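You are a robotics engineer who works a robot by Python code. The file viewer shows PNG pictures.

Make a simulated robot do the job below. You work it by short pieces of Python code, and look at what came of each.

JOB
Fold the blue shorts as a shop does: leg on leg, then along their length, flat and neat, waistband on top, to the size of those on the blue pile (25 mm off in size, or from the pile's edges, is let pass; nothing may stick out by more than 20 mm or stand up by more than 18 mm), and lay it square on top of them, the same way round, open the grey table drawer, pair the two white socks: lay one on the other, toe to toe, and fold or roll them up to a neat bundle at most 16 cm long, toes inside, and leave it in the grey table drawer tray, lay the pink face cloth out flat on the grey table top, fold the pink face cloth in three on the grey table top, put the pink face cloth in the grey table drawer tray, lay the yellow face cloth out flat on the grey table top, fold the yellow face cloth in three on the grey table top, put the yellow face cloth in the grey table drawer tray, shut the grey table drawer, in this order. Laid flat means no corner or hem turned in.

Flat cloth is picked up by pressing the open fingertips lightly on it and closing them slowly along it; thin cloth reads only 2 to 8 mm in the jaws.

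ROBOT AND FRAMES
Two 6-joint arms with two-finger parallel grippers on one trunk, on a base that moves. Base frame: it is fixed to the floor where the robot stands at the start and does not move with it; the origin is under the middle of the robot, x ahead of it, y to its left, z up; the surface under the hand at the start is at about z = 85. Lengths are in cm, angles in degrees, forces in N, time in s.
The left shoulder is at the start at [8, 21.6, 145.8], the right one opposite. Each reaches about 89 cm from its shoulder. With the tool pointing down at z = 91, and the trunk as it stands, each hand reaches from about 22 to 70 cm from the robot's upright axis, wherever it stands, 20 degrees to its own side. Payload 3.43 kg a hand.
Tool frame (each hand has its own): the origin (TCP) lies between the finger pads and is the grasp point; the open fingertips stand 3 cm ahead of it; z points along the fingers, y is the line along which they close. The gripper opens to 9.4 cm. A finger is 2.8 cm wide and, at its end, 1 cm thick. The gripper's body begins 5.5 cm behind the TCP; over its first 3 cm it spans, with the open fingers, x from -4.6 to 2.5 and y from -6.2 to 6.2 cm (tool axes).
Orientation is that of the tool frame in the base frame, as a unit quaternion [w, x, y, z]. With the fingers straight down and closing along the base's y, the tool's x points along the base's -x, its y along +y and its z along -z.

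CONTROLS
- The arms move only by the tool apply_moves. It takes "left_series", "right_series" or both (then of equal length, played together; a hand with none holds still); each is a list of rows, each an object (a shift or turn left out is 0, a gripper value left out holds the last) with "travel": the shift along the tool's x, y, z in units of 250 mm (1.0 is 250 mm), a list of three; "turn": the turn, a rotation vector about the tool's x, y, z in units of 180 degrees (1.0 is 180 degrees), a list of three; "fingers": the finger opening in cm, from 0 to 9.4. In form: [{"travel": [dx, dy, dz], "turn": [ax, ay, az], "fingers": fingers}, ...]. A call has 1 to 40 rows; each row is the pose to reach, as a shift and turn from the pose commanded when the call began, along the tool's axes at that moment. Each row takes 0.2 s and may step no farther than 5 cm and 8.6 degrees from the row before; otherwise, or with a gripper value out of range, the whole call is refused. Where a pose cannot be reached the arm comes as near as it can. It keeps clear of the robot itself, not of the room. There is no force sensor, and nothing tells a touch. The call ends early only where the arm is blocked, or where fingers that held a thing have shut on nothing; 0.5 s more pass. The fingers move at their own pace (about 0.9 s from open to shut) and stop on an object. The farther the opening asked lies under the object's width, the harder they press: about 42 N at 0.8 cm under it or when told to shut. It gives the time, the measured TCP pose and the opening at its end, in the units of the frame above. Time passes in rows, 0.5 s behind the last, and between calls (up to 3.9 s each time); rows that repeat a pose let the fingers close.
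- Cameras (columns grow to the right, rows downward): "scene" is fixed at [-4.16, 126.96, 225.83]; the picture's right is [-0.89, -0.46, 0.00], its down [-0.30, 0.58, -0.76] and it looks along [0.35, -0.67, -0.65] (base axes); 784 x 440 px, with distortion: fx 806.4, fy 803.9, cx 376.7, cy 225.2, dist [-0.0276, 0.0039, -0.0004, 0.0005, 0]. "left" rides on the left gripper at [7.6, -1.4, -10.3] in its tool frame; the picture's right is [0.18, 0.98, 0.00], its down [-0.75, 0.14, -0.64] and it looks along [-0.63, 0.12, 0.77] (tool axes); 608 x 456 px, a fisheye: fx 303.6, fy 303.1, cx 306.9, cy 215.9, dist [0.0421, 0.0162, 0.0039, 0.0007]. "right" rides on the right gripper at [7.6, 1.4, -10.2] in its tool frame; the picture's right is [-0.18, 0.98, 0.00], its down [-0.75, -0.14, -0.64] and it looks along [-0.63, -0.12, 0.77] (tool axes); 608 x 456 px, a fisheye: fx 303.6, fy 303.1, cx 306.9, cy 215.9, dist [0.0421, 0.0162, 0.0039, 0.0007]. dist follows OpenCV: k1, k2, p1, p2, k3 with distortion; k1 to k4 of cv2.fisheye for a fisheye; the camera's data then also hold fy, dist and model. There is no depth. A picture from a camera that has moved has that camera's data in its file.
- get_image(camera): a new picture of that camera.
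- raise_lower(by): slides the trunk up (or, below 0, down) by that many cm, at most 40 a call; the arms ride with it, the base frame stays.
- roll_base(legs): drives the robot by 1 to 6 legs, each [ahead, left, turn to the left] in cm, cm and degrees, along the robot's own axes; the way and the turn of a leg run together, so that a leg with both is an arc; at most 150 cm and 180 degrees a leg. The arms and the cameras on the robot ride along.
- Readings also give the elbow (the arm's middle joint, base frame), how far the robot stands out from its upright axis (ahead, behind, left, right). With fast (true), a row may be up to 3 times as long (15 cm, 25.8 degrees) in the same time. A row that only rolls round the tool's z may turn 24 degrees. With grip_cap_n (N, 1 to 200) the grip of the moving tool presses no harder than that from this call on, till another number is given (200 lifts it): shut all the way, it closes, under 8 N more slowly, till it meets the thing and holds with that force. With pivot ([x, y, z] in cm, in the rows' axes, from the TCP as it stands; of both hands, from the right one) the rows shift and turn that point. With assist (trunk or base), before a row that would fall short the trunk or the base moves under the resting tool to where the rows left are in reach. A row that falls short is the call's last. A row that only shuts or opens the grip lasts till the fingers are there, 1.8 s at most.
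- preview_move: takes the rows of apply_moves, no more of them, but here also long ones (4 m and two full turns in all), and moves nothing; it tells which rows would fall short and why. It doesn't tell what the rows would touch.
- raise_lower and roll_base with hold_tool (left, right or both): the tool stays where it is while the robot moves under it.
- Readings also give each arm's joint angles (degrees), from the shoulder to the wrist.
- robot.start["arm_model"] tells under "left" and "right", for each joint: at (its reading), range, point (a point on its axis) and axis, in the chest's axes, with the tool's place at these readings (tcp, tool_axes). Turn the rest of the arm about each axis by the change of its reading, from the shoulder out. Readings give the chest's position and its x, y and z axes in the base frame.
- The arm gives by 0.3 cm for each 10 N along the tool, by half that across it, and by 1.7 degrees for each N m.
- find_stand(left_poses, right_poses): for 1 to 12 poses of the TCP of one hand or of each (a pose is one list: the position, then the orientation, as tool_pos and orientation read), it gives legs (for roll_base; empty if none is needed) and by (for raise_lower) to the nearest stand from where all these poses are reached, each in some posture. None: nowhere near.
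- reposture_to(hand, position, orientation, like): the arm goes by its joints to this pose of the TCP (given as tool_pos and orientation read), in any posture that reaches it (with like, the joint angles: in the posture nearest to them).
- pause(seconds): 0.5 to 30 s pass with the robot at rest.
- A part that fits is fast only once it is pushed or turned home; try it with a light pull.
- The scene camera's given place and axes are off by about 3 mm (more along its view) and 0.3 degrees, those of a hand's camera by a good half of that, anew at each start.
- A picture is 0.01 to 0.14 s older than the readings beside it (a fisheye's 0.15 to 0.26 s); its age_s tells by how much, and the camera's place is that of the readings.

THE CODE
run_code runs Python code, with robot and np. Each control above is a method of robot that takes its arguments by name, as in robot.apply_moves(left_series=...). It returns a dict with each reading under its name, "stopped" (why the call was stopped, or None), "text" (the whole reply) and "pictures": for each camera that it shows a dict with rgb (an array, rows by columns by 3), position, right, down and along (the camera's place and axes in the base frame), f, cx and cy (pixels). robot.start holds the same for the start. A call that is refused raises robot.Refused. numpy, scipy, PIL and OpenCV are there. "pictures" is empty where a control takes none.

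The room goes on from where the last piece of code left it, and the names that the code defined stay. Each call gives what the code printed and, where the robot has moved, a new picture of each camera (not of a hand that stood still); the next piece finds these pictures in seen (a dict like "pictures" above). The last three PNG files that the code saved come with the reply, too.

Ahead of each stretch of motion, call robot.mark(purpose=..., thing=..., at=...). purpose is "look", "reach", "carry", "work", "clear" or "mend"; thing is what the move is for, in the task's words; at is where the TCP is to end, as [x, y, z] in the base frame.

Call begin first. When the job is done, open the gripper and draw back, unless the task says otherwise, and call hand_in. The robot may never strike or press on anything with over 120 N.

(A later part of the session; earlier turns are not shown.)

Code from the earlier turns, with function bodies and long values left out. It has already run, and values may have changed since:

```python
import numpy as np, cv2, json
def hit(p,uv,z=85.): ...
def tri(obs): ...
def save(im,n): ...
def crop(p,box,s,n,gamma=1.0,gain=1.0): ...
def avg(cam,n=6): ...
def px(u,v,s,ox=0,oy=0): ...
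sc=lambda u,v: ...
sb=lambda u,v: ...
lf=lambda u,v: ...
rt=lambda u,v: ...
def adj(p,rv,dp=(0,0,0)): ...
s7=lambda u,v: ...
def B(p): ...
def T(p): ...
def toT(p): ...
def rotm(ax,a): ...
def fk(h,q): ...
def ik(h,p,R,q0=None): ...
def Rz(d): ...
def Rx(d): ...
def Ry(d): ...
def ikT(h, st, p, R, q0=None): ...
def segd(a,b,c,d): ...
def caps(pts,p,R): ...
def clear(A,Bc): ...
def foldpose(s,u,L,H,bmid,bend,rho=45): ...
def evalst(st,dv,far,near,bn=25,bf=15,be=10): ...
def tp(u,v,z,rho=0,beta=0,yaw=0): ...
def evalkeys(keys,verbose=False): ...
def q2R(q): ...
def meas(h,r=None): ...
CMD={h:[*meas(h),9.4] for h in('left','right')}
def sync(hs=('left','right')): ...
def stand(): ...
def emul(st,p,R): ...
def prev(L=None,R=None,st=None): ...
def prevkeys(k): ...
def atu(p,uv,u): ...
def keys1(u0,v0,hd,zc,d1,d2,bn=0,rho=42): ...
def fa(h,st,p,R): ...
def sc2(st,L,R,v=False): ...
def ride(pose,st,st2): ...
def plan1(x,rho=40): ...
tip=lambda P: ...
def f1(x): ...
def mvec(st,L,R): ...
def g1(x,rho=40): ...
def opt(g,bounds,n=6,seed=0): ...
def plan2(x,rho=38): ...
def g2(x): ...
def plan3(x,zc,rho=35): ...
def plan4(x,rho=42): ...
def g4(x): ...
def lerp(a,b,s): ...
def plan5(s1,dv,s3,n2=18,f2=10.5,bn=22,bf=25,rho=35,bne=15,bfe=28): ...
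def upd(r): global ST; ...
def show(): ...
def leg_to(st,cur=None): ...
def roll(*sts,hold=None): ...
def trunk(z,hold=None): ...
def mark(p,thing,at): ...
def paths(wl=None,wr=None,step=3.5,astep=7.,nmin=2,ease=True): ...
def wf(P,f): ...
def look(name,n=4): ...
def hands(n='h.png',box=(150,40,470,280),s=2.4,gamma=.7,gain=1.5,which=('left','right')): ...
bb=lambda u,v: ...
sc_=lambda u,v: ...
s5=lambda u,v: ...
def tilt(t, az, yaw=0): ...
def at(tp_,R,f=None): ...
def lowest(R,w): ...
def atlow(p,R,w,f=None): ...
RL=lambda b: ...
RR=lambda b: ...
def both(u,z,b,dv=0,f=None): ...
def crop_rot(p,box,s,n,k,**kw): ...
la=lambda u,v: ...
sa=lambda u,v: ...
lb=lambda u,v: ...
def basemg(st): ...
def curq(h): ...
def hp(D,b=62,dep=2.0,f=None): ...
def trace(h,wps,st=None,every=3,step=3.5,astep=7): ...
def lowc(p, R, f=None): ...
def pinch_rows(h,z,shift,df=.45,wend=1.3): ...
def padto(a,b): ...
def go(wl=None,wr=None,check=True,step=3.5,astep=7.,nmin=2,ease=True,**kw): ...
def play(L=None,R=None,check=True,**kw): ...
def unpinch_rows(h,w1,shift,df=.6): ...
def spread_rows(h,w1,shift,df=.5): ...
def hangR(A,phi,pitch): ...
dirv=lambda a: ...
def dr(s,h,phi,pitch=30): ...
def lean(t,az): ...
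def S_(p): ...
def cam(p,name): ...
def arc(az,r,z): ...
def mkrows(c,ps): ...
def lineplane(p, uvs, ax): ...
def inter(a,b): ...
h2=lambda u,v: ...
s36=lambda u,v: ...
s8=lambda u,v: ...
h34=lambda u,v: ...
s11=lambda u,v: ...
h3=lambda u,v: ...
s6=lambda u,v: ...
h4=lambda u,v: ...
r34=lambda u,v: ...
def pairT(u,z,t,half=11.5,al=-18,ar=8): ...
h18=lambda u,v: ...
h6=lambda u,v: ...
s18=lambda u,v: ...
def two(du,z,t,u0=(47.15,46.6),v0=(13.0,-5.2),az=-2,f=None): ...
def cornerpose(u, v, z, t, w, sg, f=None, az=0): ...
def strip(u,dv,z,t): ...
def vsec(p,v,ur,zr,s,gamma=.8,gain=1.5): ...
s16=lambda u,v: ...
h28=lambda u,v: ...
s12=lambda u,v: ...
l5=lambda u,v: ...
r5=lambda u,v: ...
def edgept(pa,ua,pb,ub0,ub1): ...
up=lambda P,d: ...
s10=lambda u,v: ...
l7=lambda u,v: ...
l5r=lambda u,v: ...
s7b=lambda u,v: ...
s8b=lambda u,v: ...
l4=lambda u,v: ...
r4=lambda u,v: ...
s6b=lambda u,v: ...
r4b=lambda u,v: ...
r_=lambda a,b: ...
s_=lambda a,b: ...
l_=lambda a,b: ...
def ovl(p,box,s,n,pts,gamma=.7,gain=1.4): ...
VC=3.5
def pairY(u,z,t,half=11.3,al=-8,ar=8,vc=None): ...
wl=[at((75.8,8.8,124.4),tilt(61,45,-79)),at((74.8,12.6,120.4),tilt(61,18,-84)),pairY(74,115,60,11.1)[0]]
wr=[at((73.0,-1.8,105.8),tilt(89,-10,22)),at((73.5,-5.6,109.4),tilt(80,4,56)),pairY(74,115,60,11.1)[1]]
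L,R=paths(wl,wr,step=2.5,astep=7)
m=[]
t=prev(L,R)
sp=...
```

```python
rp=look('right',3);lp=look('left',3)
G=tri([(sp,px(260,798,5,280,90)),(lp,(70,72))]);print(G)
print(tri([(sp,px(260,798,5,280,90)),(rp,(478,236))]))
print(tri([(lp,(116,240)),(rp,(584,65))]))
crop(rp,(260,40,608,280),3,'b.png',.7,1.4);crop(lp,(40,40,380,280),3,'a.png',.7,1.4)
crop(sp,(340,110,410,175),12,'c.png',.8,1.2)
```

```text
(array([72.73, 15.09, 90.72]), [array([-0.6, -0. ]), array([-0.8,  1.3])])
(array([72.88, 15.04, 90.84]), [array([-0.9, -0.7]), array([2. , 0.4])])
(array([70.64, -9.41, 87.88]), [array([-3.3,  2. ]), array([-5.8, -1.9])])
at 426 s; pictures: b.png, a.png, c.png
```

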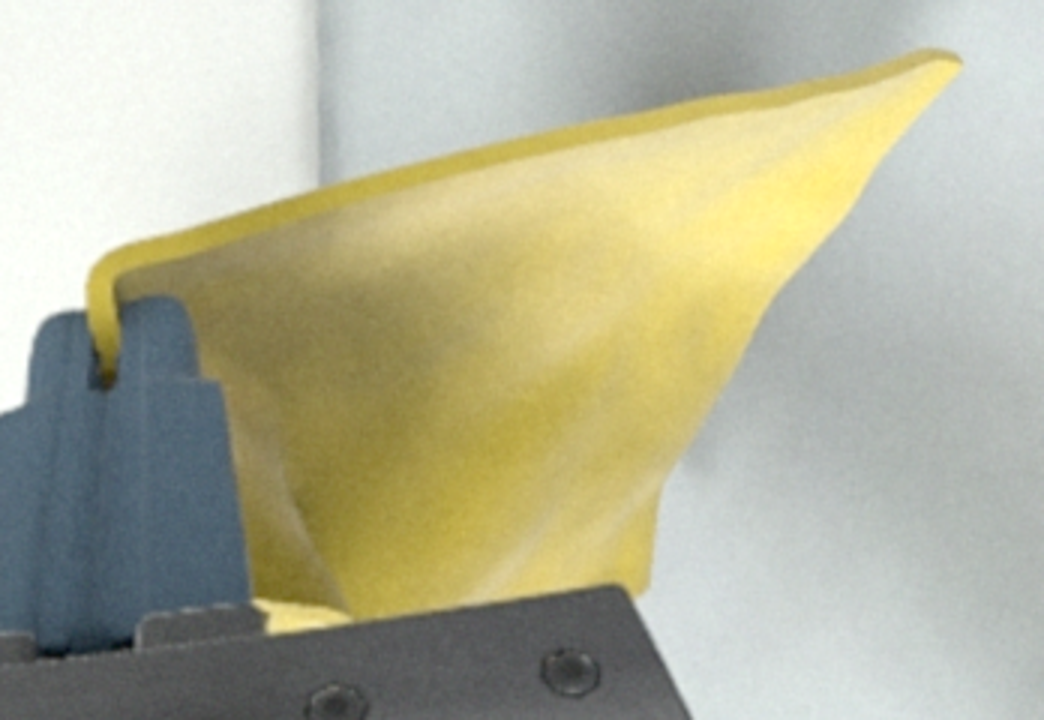

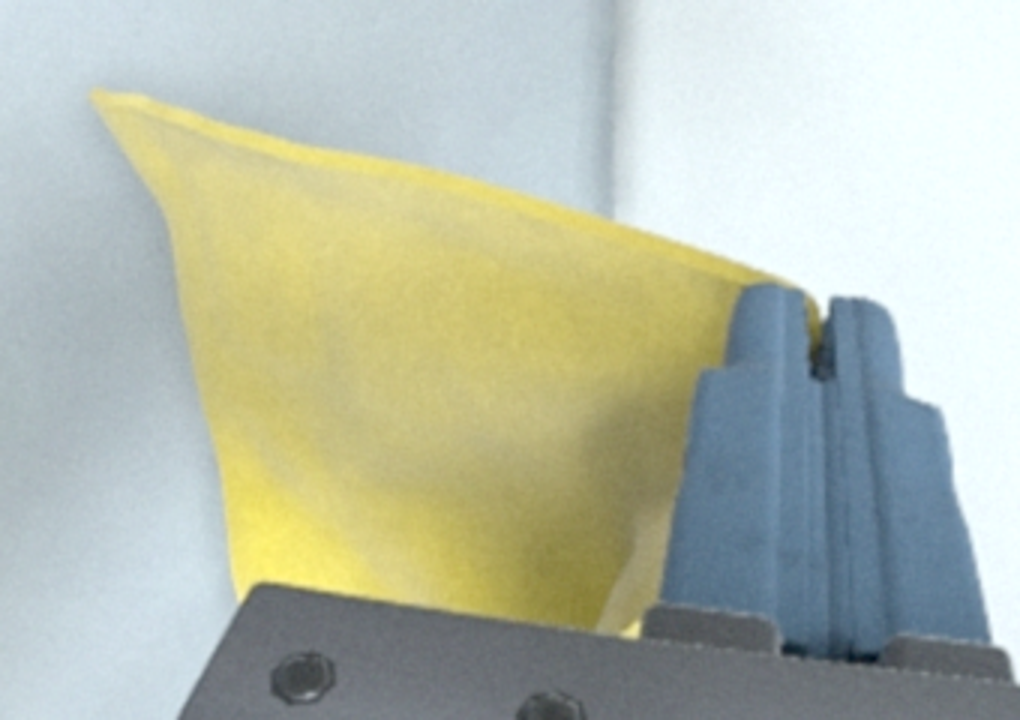

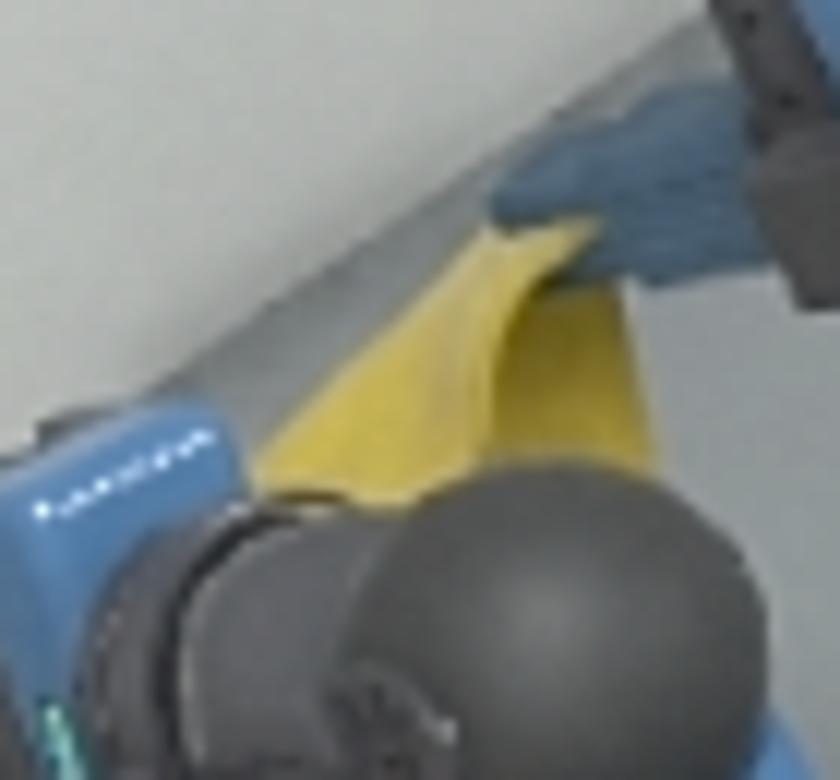

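```python
print(hit(rp,(584,65),90.8))
a,b=pairY(73.3,110.8,60,11.6)
mark('work','yellow face cloth',tip(a));go([a],[b],step=1.5);show()
sp=look('scene',6);rp=look('right',3);lp=look('left',3)
crop(sp,(280,110,480,280),5,'a.png',.8,1.2)
hands('h.png',(0,0,608,300),1.3,.7,1.4)
```

```text
[ 69.43 -10.11  90.8 ]
stand [  2.3   4.1  -0.2 130. ] t 427.7
left tip [ 73.29  15.14 110.91] cmd [ 73.3  15.1 110.8] z [ 0.86 -0.12 -0.5 ] w 0.26 q [-9.5, 29.2, 0.0, 112.2, -1.7, -81.3, -88.8]
right tip [ 73.21  -8.12 110.83] cmd [ 73.3  -8.1 110.8] z [ 0.86  0.12 -0.5 ] w 0.28 q [-9.3, 29.1, 0.0, 112.1, -1.0, -81.1, -89.3]
at 429 s; pictures: scene, right, left, a.png, h.png
```

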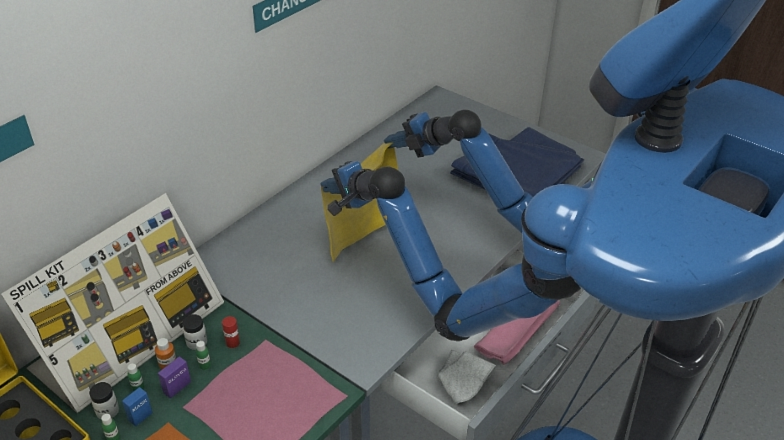

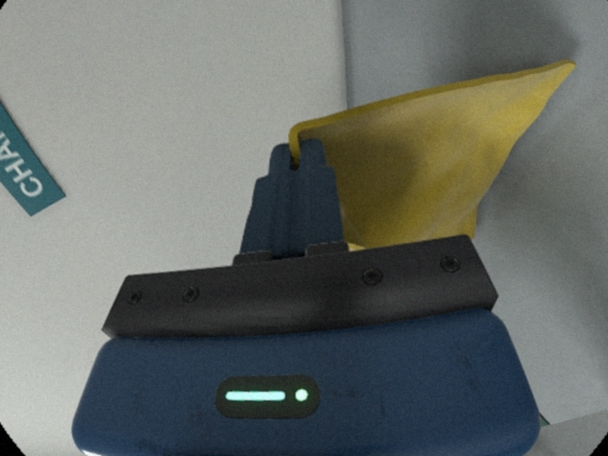

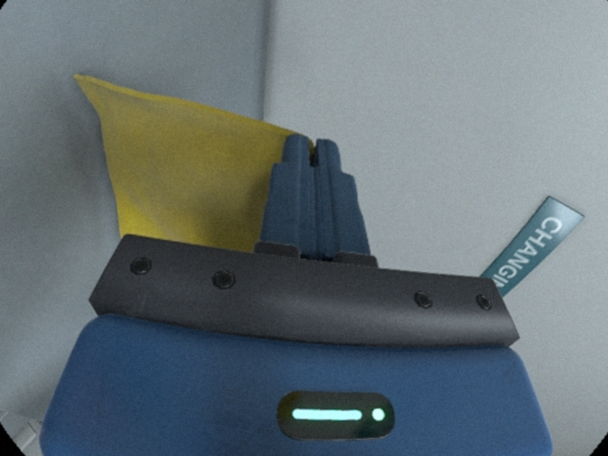

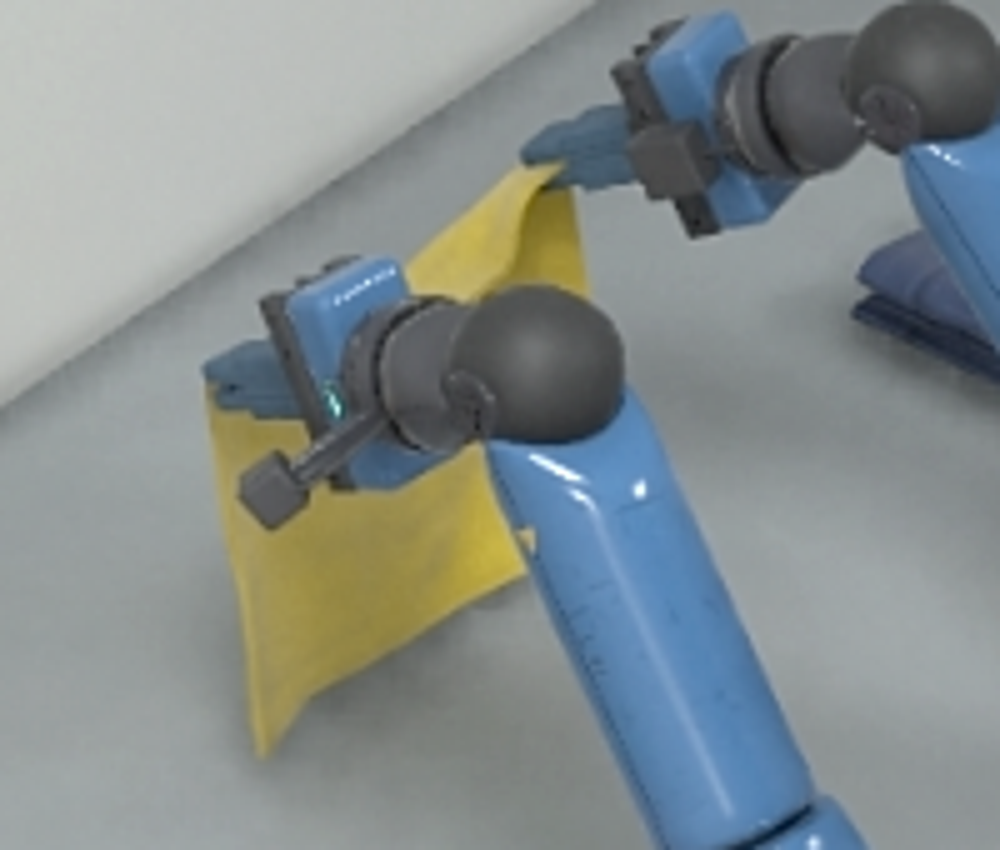

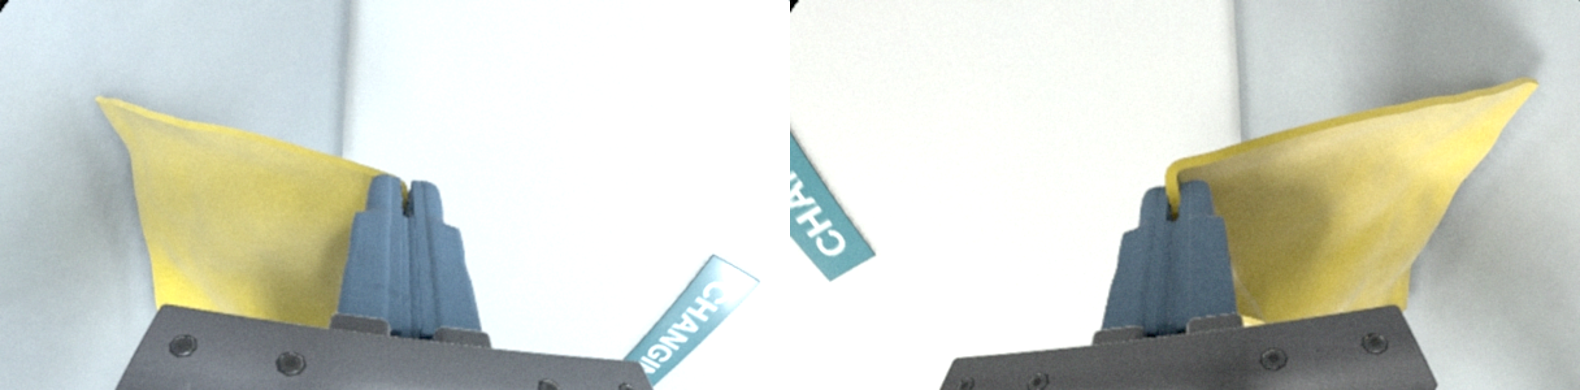

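```python
ws=[pairY(69.6,108.2,60,11.75),pairY(63.8,103,60,11.85),pairY(57,95.5,58,11.85),pairY(51,89.8,55,11.85)]
mark('work','yellow face cloth',tip(ws[-1][0]))
go([w[0] for w in ws],[w[1] for w in ws],step=2.1);show()
sp=look('scene',6);rp=look('right',3);lp=look('left',3)
crop(sp,(280,150,520,320),4.5,'a.png',.8,1.2)
hands('h.png',(0,0,608,300),1.3,.7,1.4)
```

```text
stand [  2.3   4.1  -0.2 130. ] t 432.3
left tip [50.92 15.46 89.95] cmd [51.   15.35 89.8 ] z [ 0.81 -0.12 -0.57] w 0.26 q [-18.0, -18.2, 0.0, 131.2, -9.8, -58.8, -79.0]
right tip [50.89 -8.29 89.78] cmd [51.   -8.35 89.8 ] z [ 0.81  0.11 -0.57] w 0.28 q [-17.6, -18.2, 0.0, 130.8, -9.1, -58.0, -79.8]
at 432 s; pictures: scene, right, left, a.png, h.png
```

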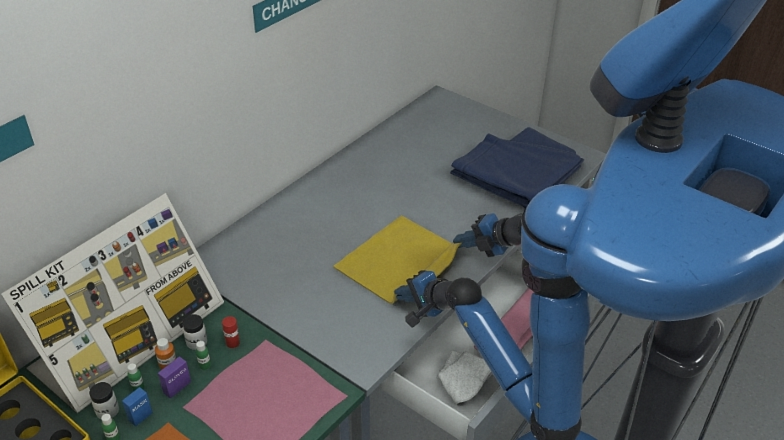

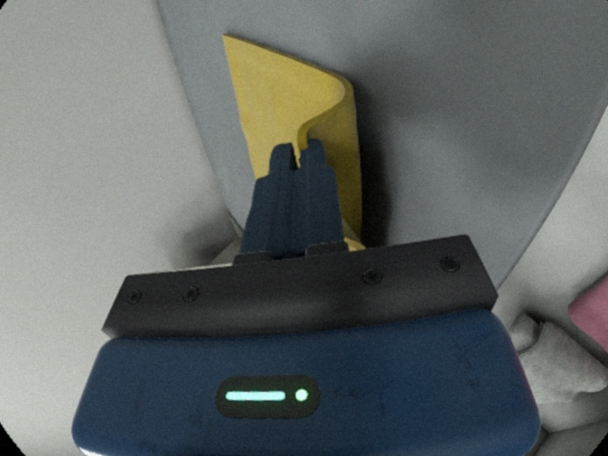

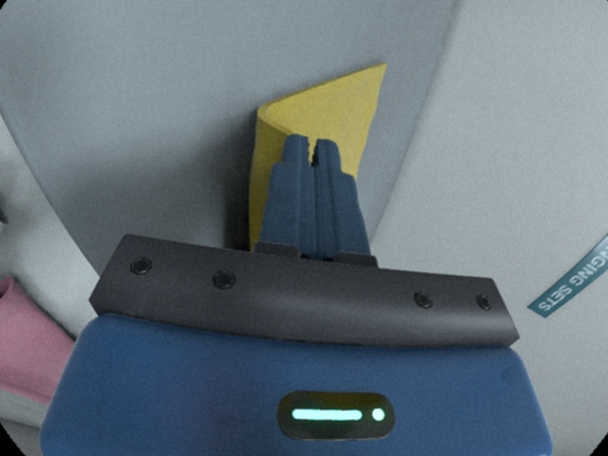

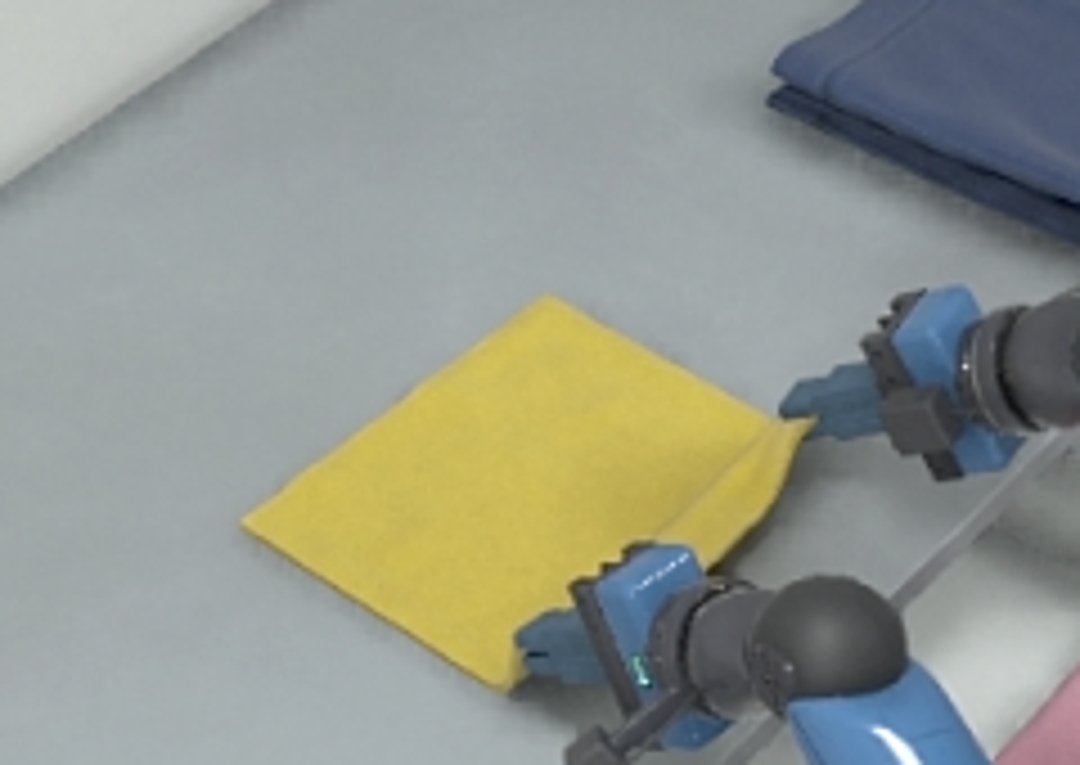

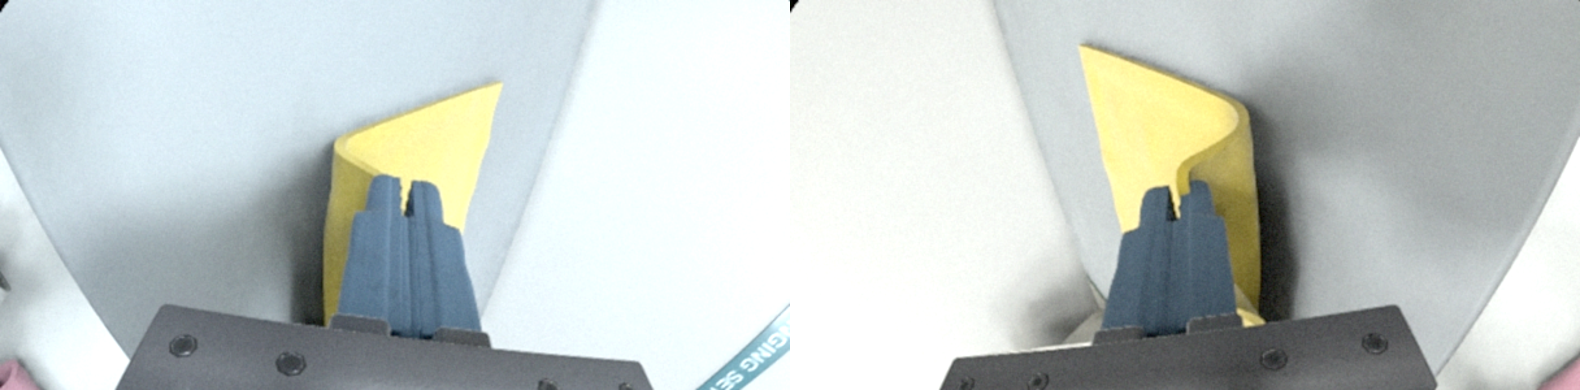

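```python
s_=lambda a,b:px(a,b,4.5,280,150)
for a in [(240,522),(546,295),(400,628),(500,688),(680,370),(760,418)]: print(a,hit(sp,s_(*a),85.4))
print(tri([(sp,s_(240,522)),(lp,(386.5,64))]),tri([(sp,s_(546,295)),(rp,(223,35))]))
print(hit(lp,(386.5,64),85.45),hit(rp,(223,35),85.45))
print(hit(lp,(275,100.5),85.45),hit(rp,(330,71),85.45))
```

```text
(240, 522) [72.29 15.17 85.4 ]
(546, 295) [ 71.18 -11.53  85.4 ]
(400, 628) [59.95 15.98 85.4 ]
(500, 688) [52.91 16.11 85.4 ]
(680, 370) [ 60.8  -11.04  85.4 ]
(760, 418) [ 54.67 -10.52  85.4 ]
(array([72.4 , 15.16, 85.16]), [array([-0.3,  0.5]), array([0.4, 1.2])]) (array([ 71.27, -11.65,  85.17]), [array([-0.1,  0.3]), array([-0.8, -0.3])])
[71.36 15.58 85.45] [ 70.27 -11.79  85.45]
[53.62 16.66 85.45] [ 54.08 -11.27  85.45]
at 432 s; pictures: none, as the robot has not moved
```

```python
def pY(ul,ur,z,t,vl=15.5,vr=-8.7,f=None): return at((ul,vl,z),tilt(t,-8,-90),f),at((ur,vr,z),tilt(t,5,90),f)
ws=[pY(48.3,48.3,88.0,53),pY(46.4,46.4,86.9,52)]
mark('work','yellow face cloth',tip(ws[-1][0]))
go([w[0] for w in ws],[w[1] for w in ws],step=1.6);show()
sp=look('scene',6)
crop(sp,(300,190,500,330),5,'a.png',.8,1.2)
hands('h.png',(150,0,460,300),2.4,.7,1.4)
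```

```text
stand [  2.3   4.1  -0.2 130. ] t 433.5
left tip [46.33 15.7  87.1 ] cmd [46.4 15.5 86.9] z [ 0.78 -0.11 -0.61] w 0.26 q [-21.5, -25.4, 0.0, 132.6, -13.2, -56.6, -74.2]
right tip [46.39 -8.63 86.89] cmd [46.4 -8.7 86.9] z [ 0.79  0.07 -0.61] w 0.28 q [-22.8, -25.1, 0.0, 131.9, -16.5, -56.7, -70.1]
at 434 s; pictures: scene, right, left, a.png, h.png
```

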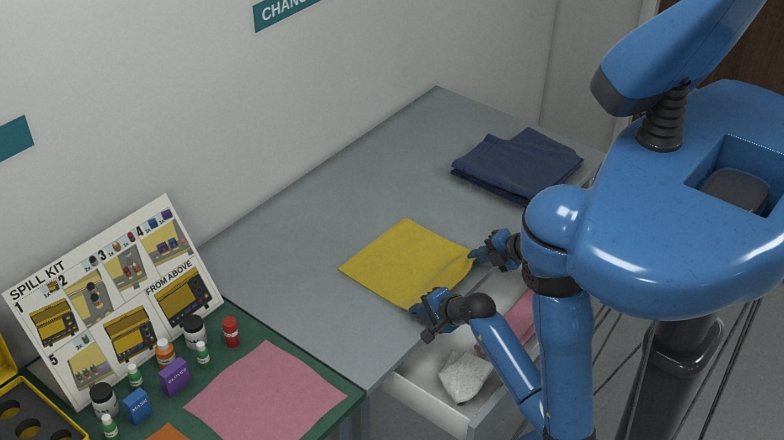

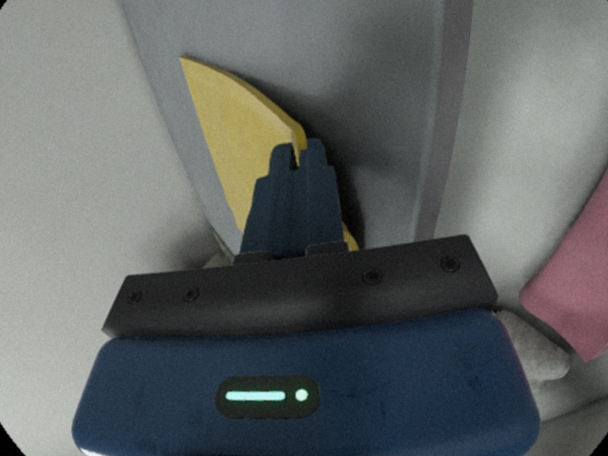

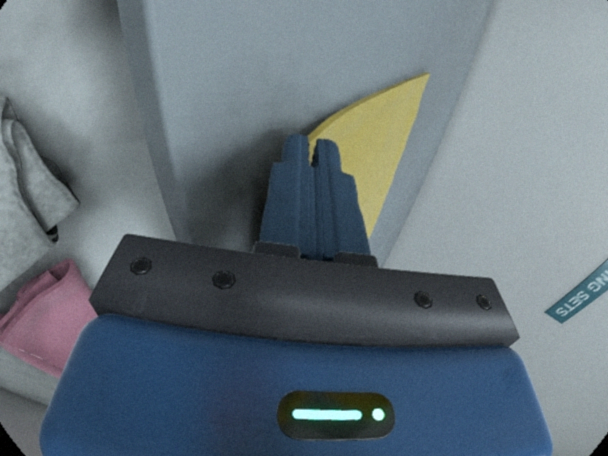

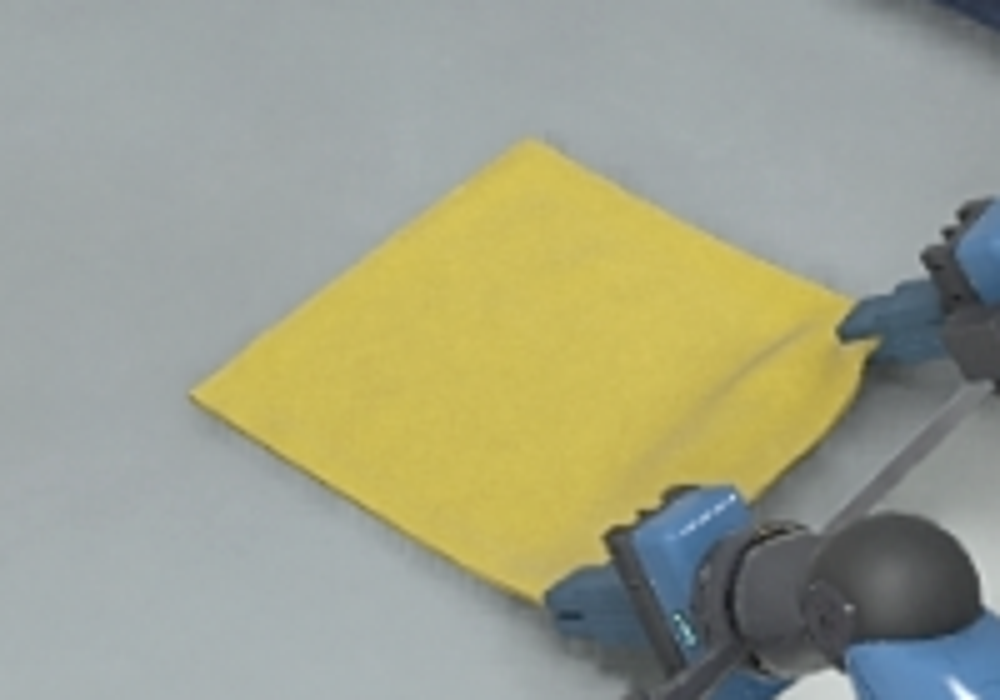

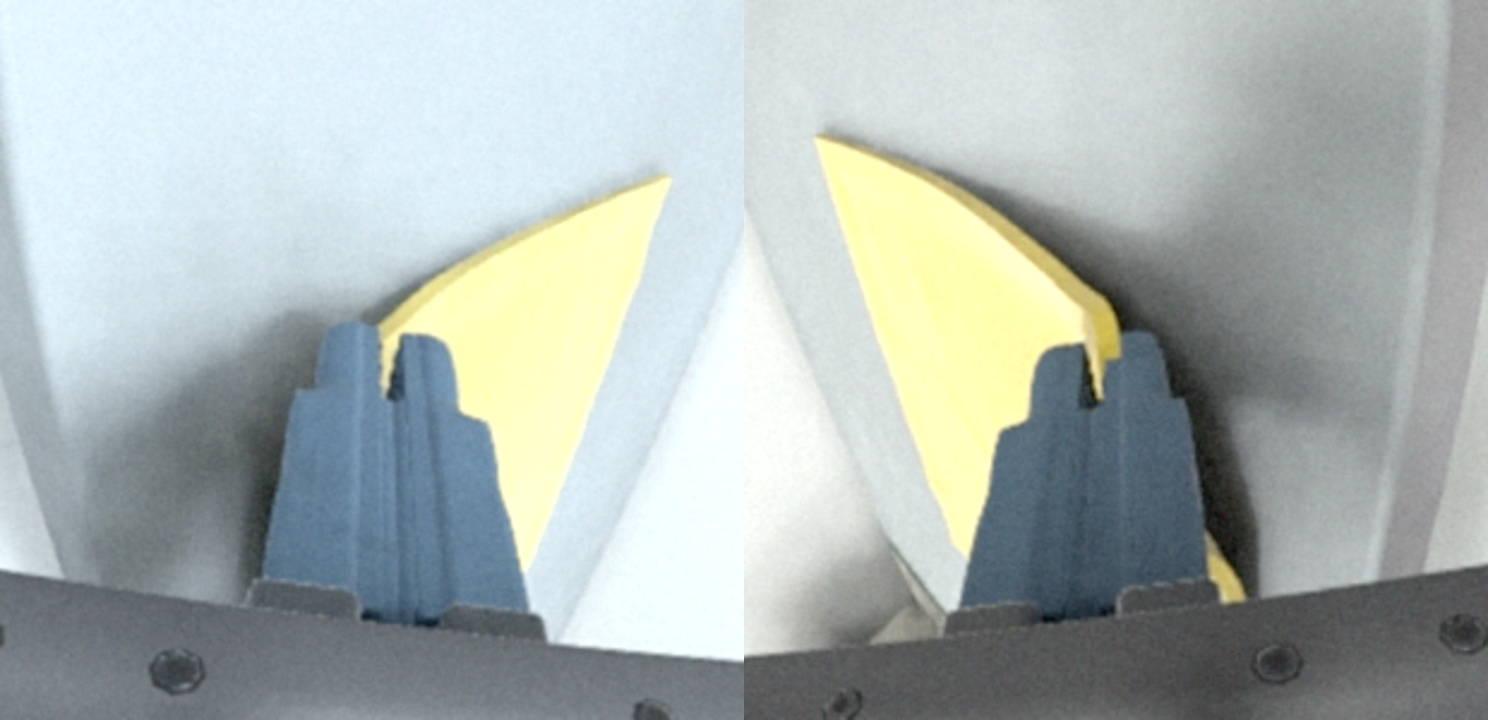

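```python
a,b=CMD['left'],CMD['right']
L0=[(a[0],a[1],1.8)];R0=[(b[0],b[1],1.8)]
mark('clear','yellow face cloth',(43,15.6,88.6))
play(L0,R0,check=False)
ws=[pY(44.6,44.6,87.5,51,15.7,-8.9),pY(42.9,42.9,88.8,49,15.9,-9.0),pY(43.5,43.5,92.5,42,15.5,-8.8,2.6)]
for w in ws: sc2(stand(),w[0][:2],w[1][:2],True)
go([w[0] for w in ws],[w[1] for w in ws],step=1.6);show()
sp=look('scene',6)
crop(sp,(300,190,500,330),5,'a.png',.8,1.2)
hands('h.png',(150,0,460,300),2.4,.8,1.2)
```

```text
{'reach': 71, 'yawin': 30, 'yawout': 131, 'el': 12, 'wr': 56, 'sh': 38} {'reach': 71, 'yawin': 31, 'yawout': 130, 'el': 11, 'wr': 56, 'sh': 38} base 4.2 clr 14.5
{'reach': 75, 'yawin': 28, 'yawout': 133, 'el': 7, 'wr': 51, 'sh': 37} {'reach': 76, 'yawin': 29, 'yawout': 132, 'el': 7, 'wr': 51, 'sh': 37} base 4.2 clr 14.8
{'reach': 81, 'yawin': 30, 'yawout': 131, 'el': 2, 'wr': 30, 'sh': 46} {'reach': 81, 'yawin': 31, 'yawout': 130, 'el': 2, 'wr': 30, 'sh': 46} base 4.2 clr 14.0
stand [  2.3   4.1  -0.2 130. ] t 436.2
left tip [43.48 15.7  92.66] cmd [43.5 15.5 92.5] z [ 0.67 -0.09 -0.74] w 2.56 q [-22.6, -19.7, 0.0, 145.2, -9.9, -84.5, -77.9]
right tip [43.46 -8.71 92.44] cmd [43.5 -8.8 92.5] z [ 0.67  0.06 -0.74] w 2.58 q [-23.4, -19.5, 0.0, 144.7, -12.0, -84.7, -75.2]
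at 436 s; pictures: scene, right, left, a.png, h.png
```

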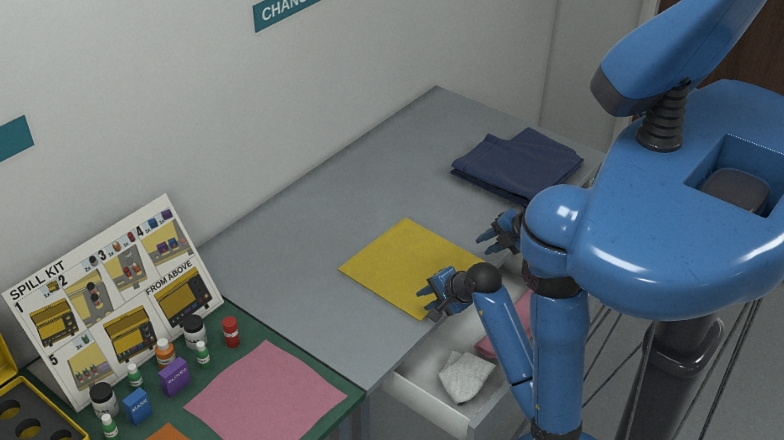

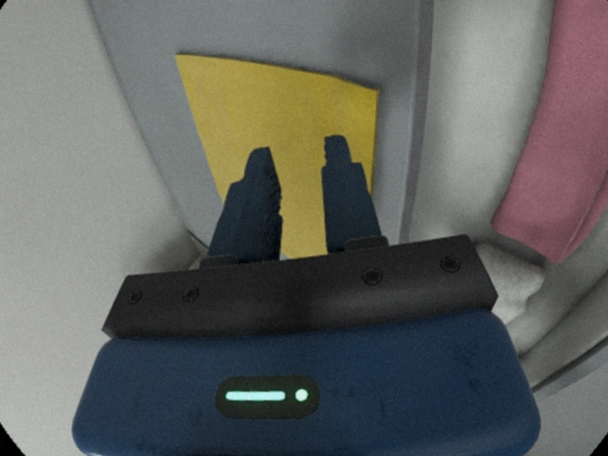

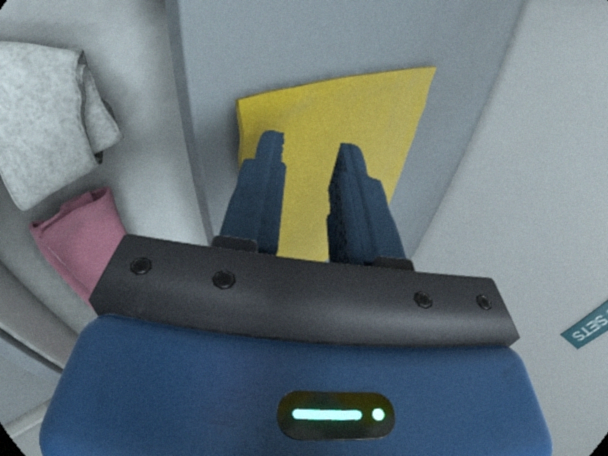

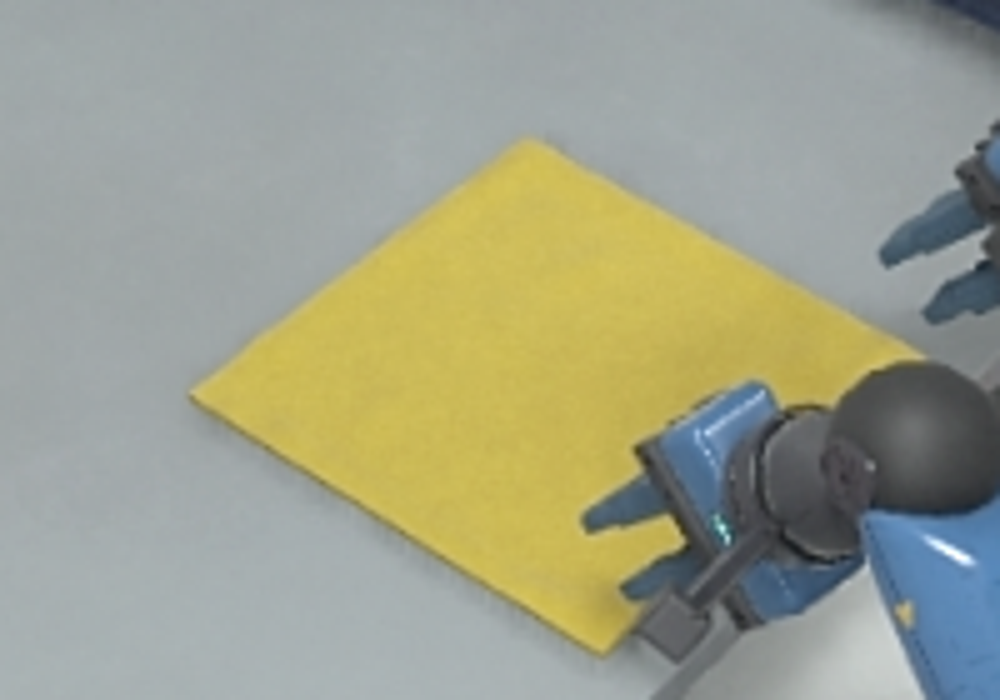

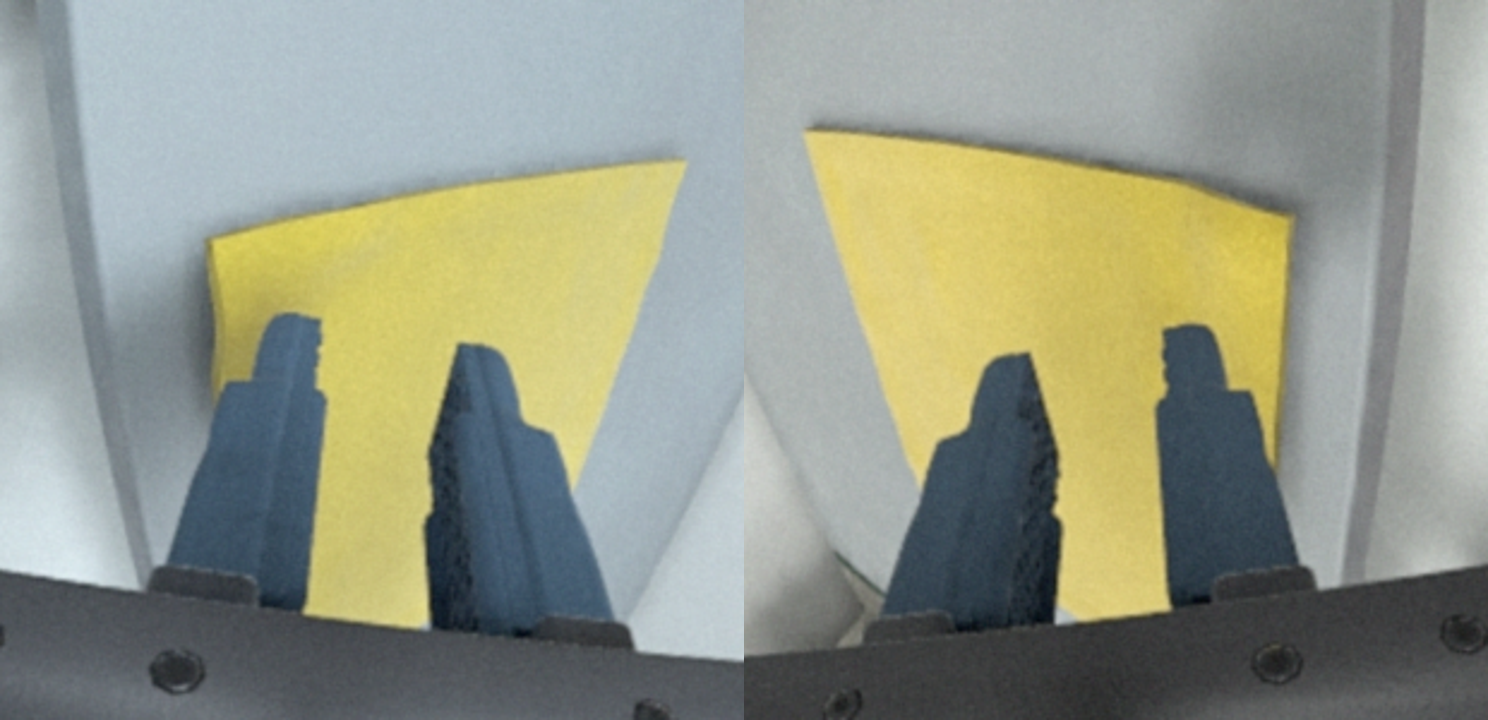

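```python
rp=look('right',3);lp=look('left',3)
s_=lambda a,b:px(a,b,5,300,190);hl=lambda a,b:px(a,b,2.4,150,0);hr=lambda a,b:px(a-744,b,2.4,150,0)
print('FL',tri([(sp,s_(189,395)),(lp,hl(686,160))]),hit(sp,s_(189,395),85.45))
print('FR',tri([(sp,s_(530,138)),(rp,hr(805,130))]),hit(sp,s_(530,138),85.45))
print('NL',tri([(sp,s_(605,654)),(lp,hl(211,240))]),hit(lp,hl(211,240),85.45))
print('NR',hit(rp,hr(1290,217),85.45))
for a in [(275,330),(400,230),(340,280),(465,182)]: print(hit(sp,s_(*a),85.45))
def twoY(ul,ur,z,t,vl=11.7,vr=-6.3,az=2,f=None): return at((ul,vl,z),tilt(t,az,-90),f),at((ur,vr,z),tilt(t,az,90),f)
for tz in (130,132,134,136,138):
    st=np.r_[stand()[:3],tz]
    print(tz,[round(sc2(st,*[x[:2] for x in twoY(u,u+.1,z,t)])) for u,z,t in[(69.5,85,-5),(69.5,90,-5),(69.1,87.6,-3),(66.7,90.7,3),(63,91.8,10),(59.5,90.5,15),(57.6,87.7,17),(56,92,15),(45,90,5),(45,85,5),(48,90.6,8),(51.5,91.6,6),(55,90.2,1),(57,87.1,-6)]])
```

```text
FL (array([70.37, 15.7 , 85.73]), [array([-0.3,  0.5]), array([0.5, 1. ])]) [70.65 15.32 85.45]
FR (array([ 69.8 , -11.81,  85.4 ]), [array([-0.1, -0.5]), array([1.1, 0.2])]) [ 69.63 -11.59  85.45]
NL (array([43.09, 17.32, 86.78]), [array([-0.1,  0. ]), array([0., 0.])]) [43.85 16.65 85.45]
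NR [ 43.58 -10.36  85.45]
[70.41  8.89 85.45]
[70.34 -1.24 85.45]
[70.27  3.81 85.45]
[70.09 -6.47 85.45]
130 [4, 7, 8, 4, 2, 4, 8, -1, -13, -3, -10, -11, -10, -7]
132 [3, 6, 7, 7, 4, 7, 8, 2, -9, 0, -6, -8, -6, -4]
134 [1, 5, 5, 8, 8, 8, 8, 5, -5, 4, -3, -4, -3, -1]
136 [0, 3, 4, 8, 8, 8, 8, 8, -2, 7, 1, -1, 0, 3]
138 [-2, 2, 2, 8, 8, 8, 8, 8, 2, 8, 5, 3, 3, 6]
at 436 s; pictures: none, as the robot has not moved
```

```python
rp=look('right',8);lp=look('left',8);sp=look('scene',10)
crop(lp,(210,60,330,180),8,'a.png',1,1.3);crop(rp,(290,50,410,170),8,'b.png',1,1.3)
crop(sp,(380,280,450,330),14,'c.png',1,1.3)
```

```text
at 436 s; pictures: a.png, b.png, c.png
```

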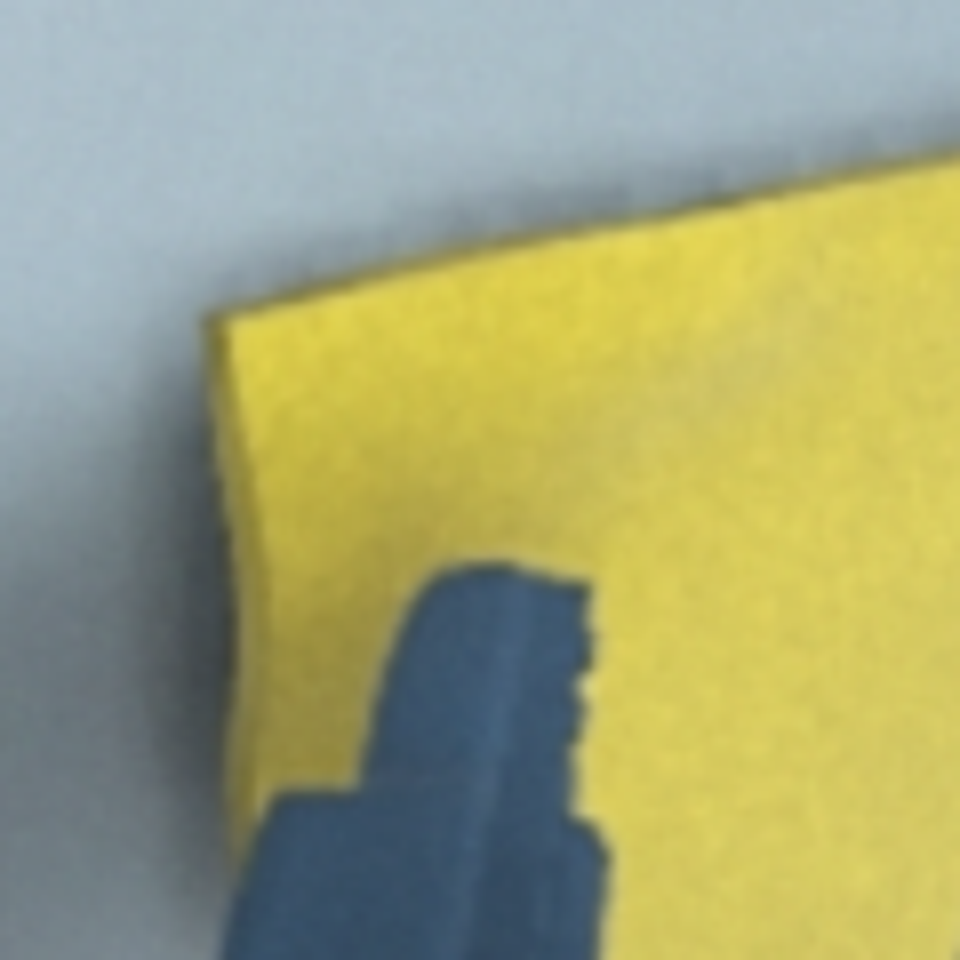

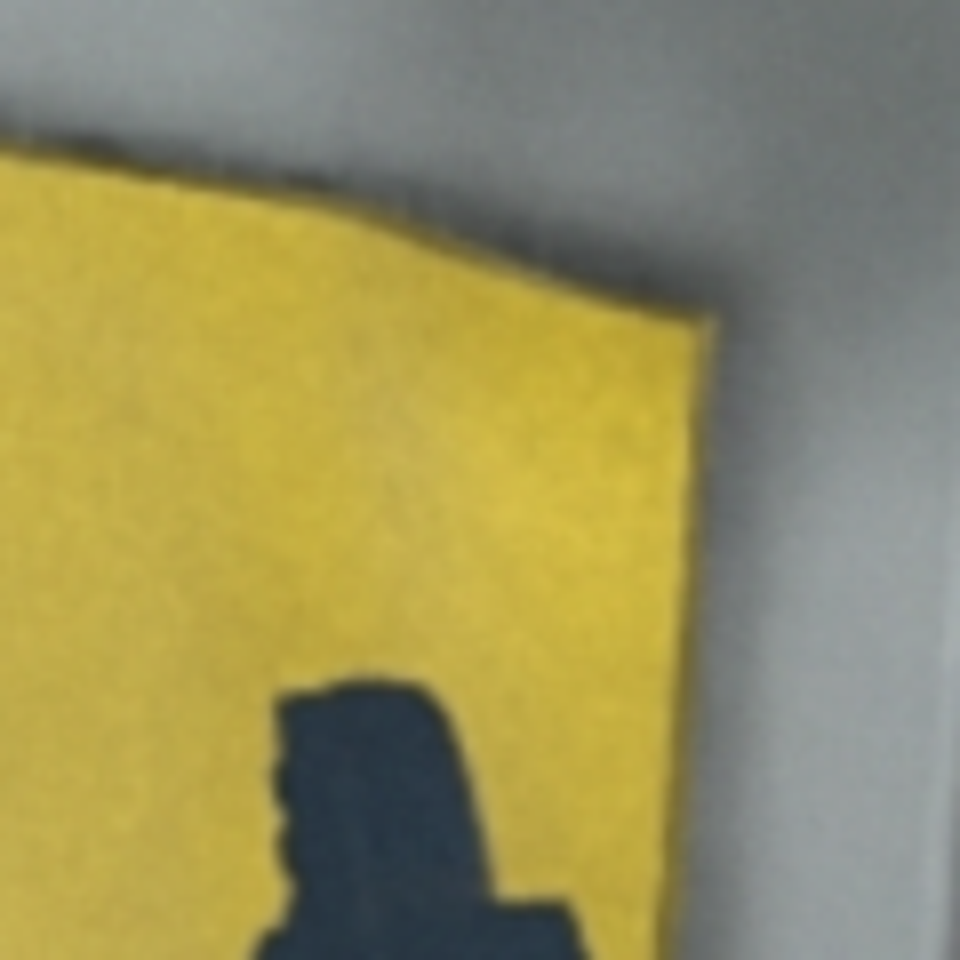

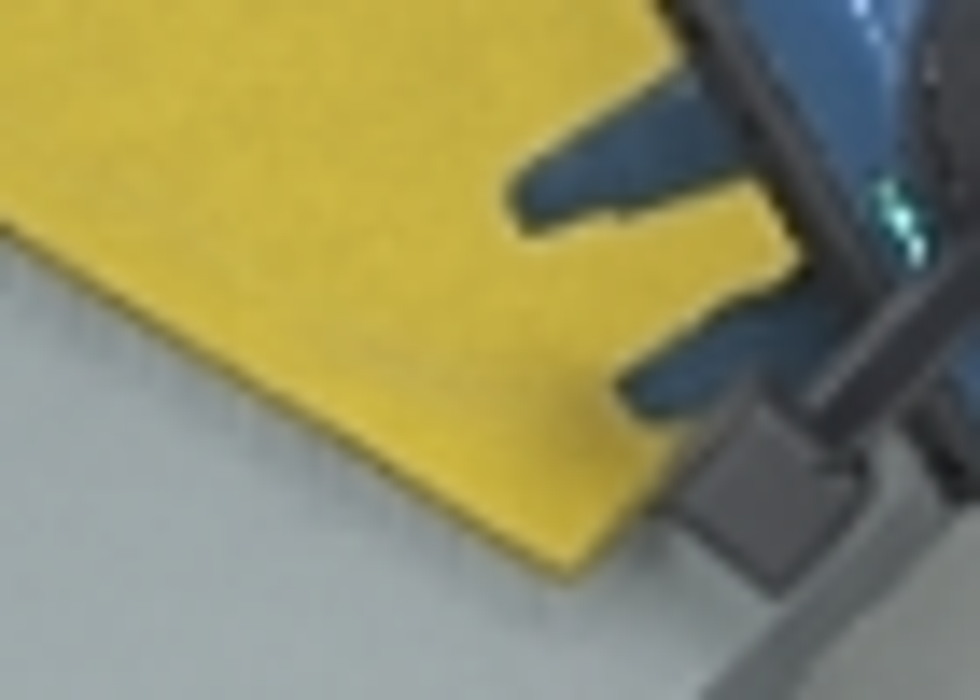

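```python
rp0,lp0=rp,lp
mark('reach','yellow face cloth',(69.4,11.2,90))
trunk(133)
ws=[twoY(56,56,95,20,13,-7.4,0,3.4)]
for w in ws: sc2(stand(),w[0][:2],w[1][:2],True)
go([w[0] for w in ws],[w[1] for w in ws],step=3.);show()
rp=look('right',6);lp=look('left',6);sp=look('scene',8)
crop(lp,(60,20,400,260),3,'a.png',1,1.3);crop(rp,(210,20,550,260),3,'b.png',1,1.3)
crop(sp,(300,190,500,330),5,'c.png',.8,1.2)
```

```text
{'reach': 51, 'yawin': 36, 'yawout': 125, 'el': 32, 'wr': 3, 'sh': 82} {'reach': 52, 'yawin': 39, 'yawout': 122, 'el': 30, 'wr': 3, 'sh': 81} base 4.2 clr 8.4
stand [  2.3   4.1  -0.2 133. ] t 438.9
left tip [56.05 13.01 94.98] cmd [56. 13. 95.] z [ 0.34  0.01 -0.94] w 3.36 q [-18.0, 15.7, 0.0, 115.1, -7.1, -111.7, -75.4]
right tip [56.02 -7.41 95.06] cmd [56.  -7.4 95. ] z [ 0.34 -0.   -0.94] w 3.38 q [-15.6, 15.2, 0.0, 116.0, -5.8, -111.8, -77.5]
at 439 s; pictures: scene, right, left, a.png, b.png, c.png
```

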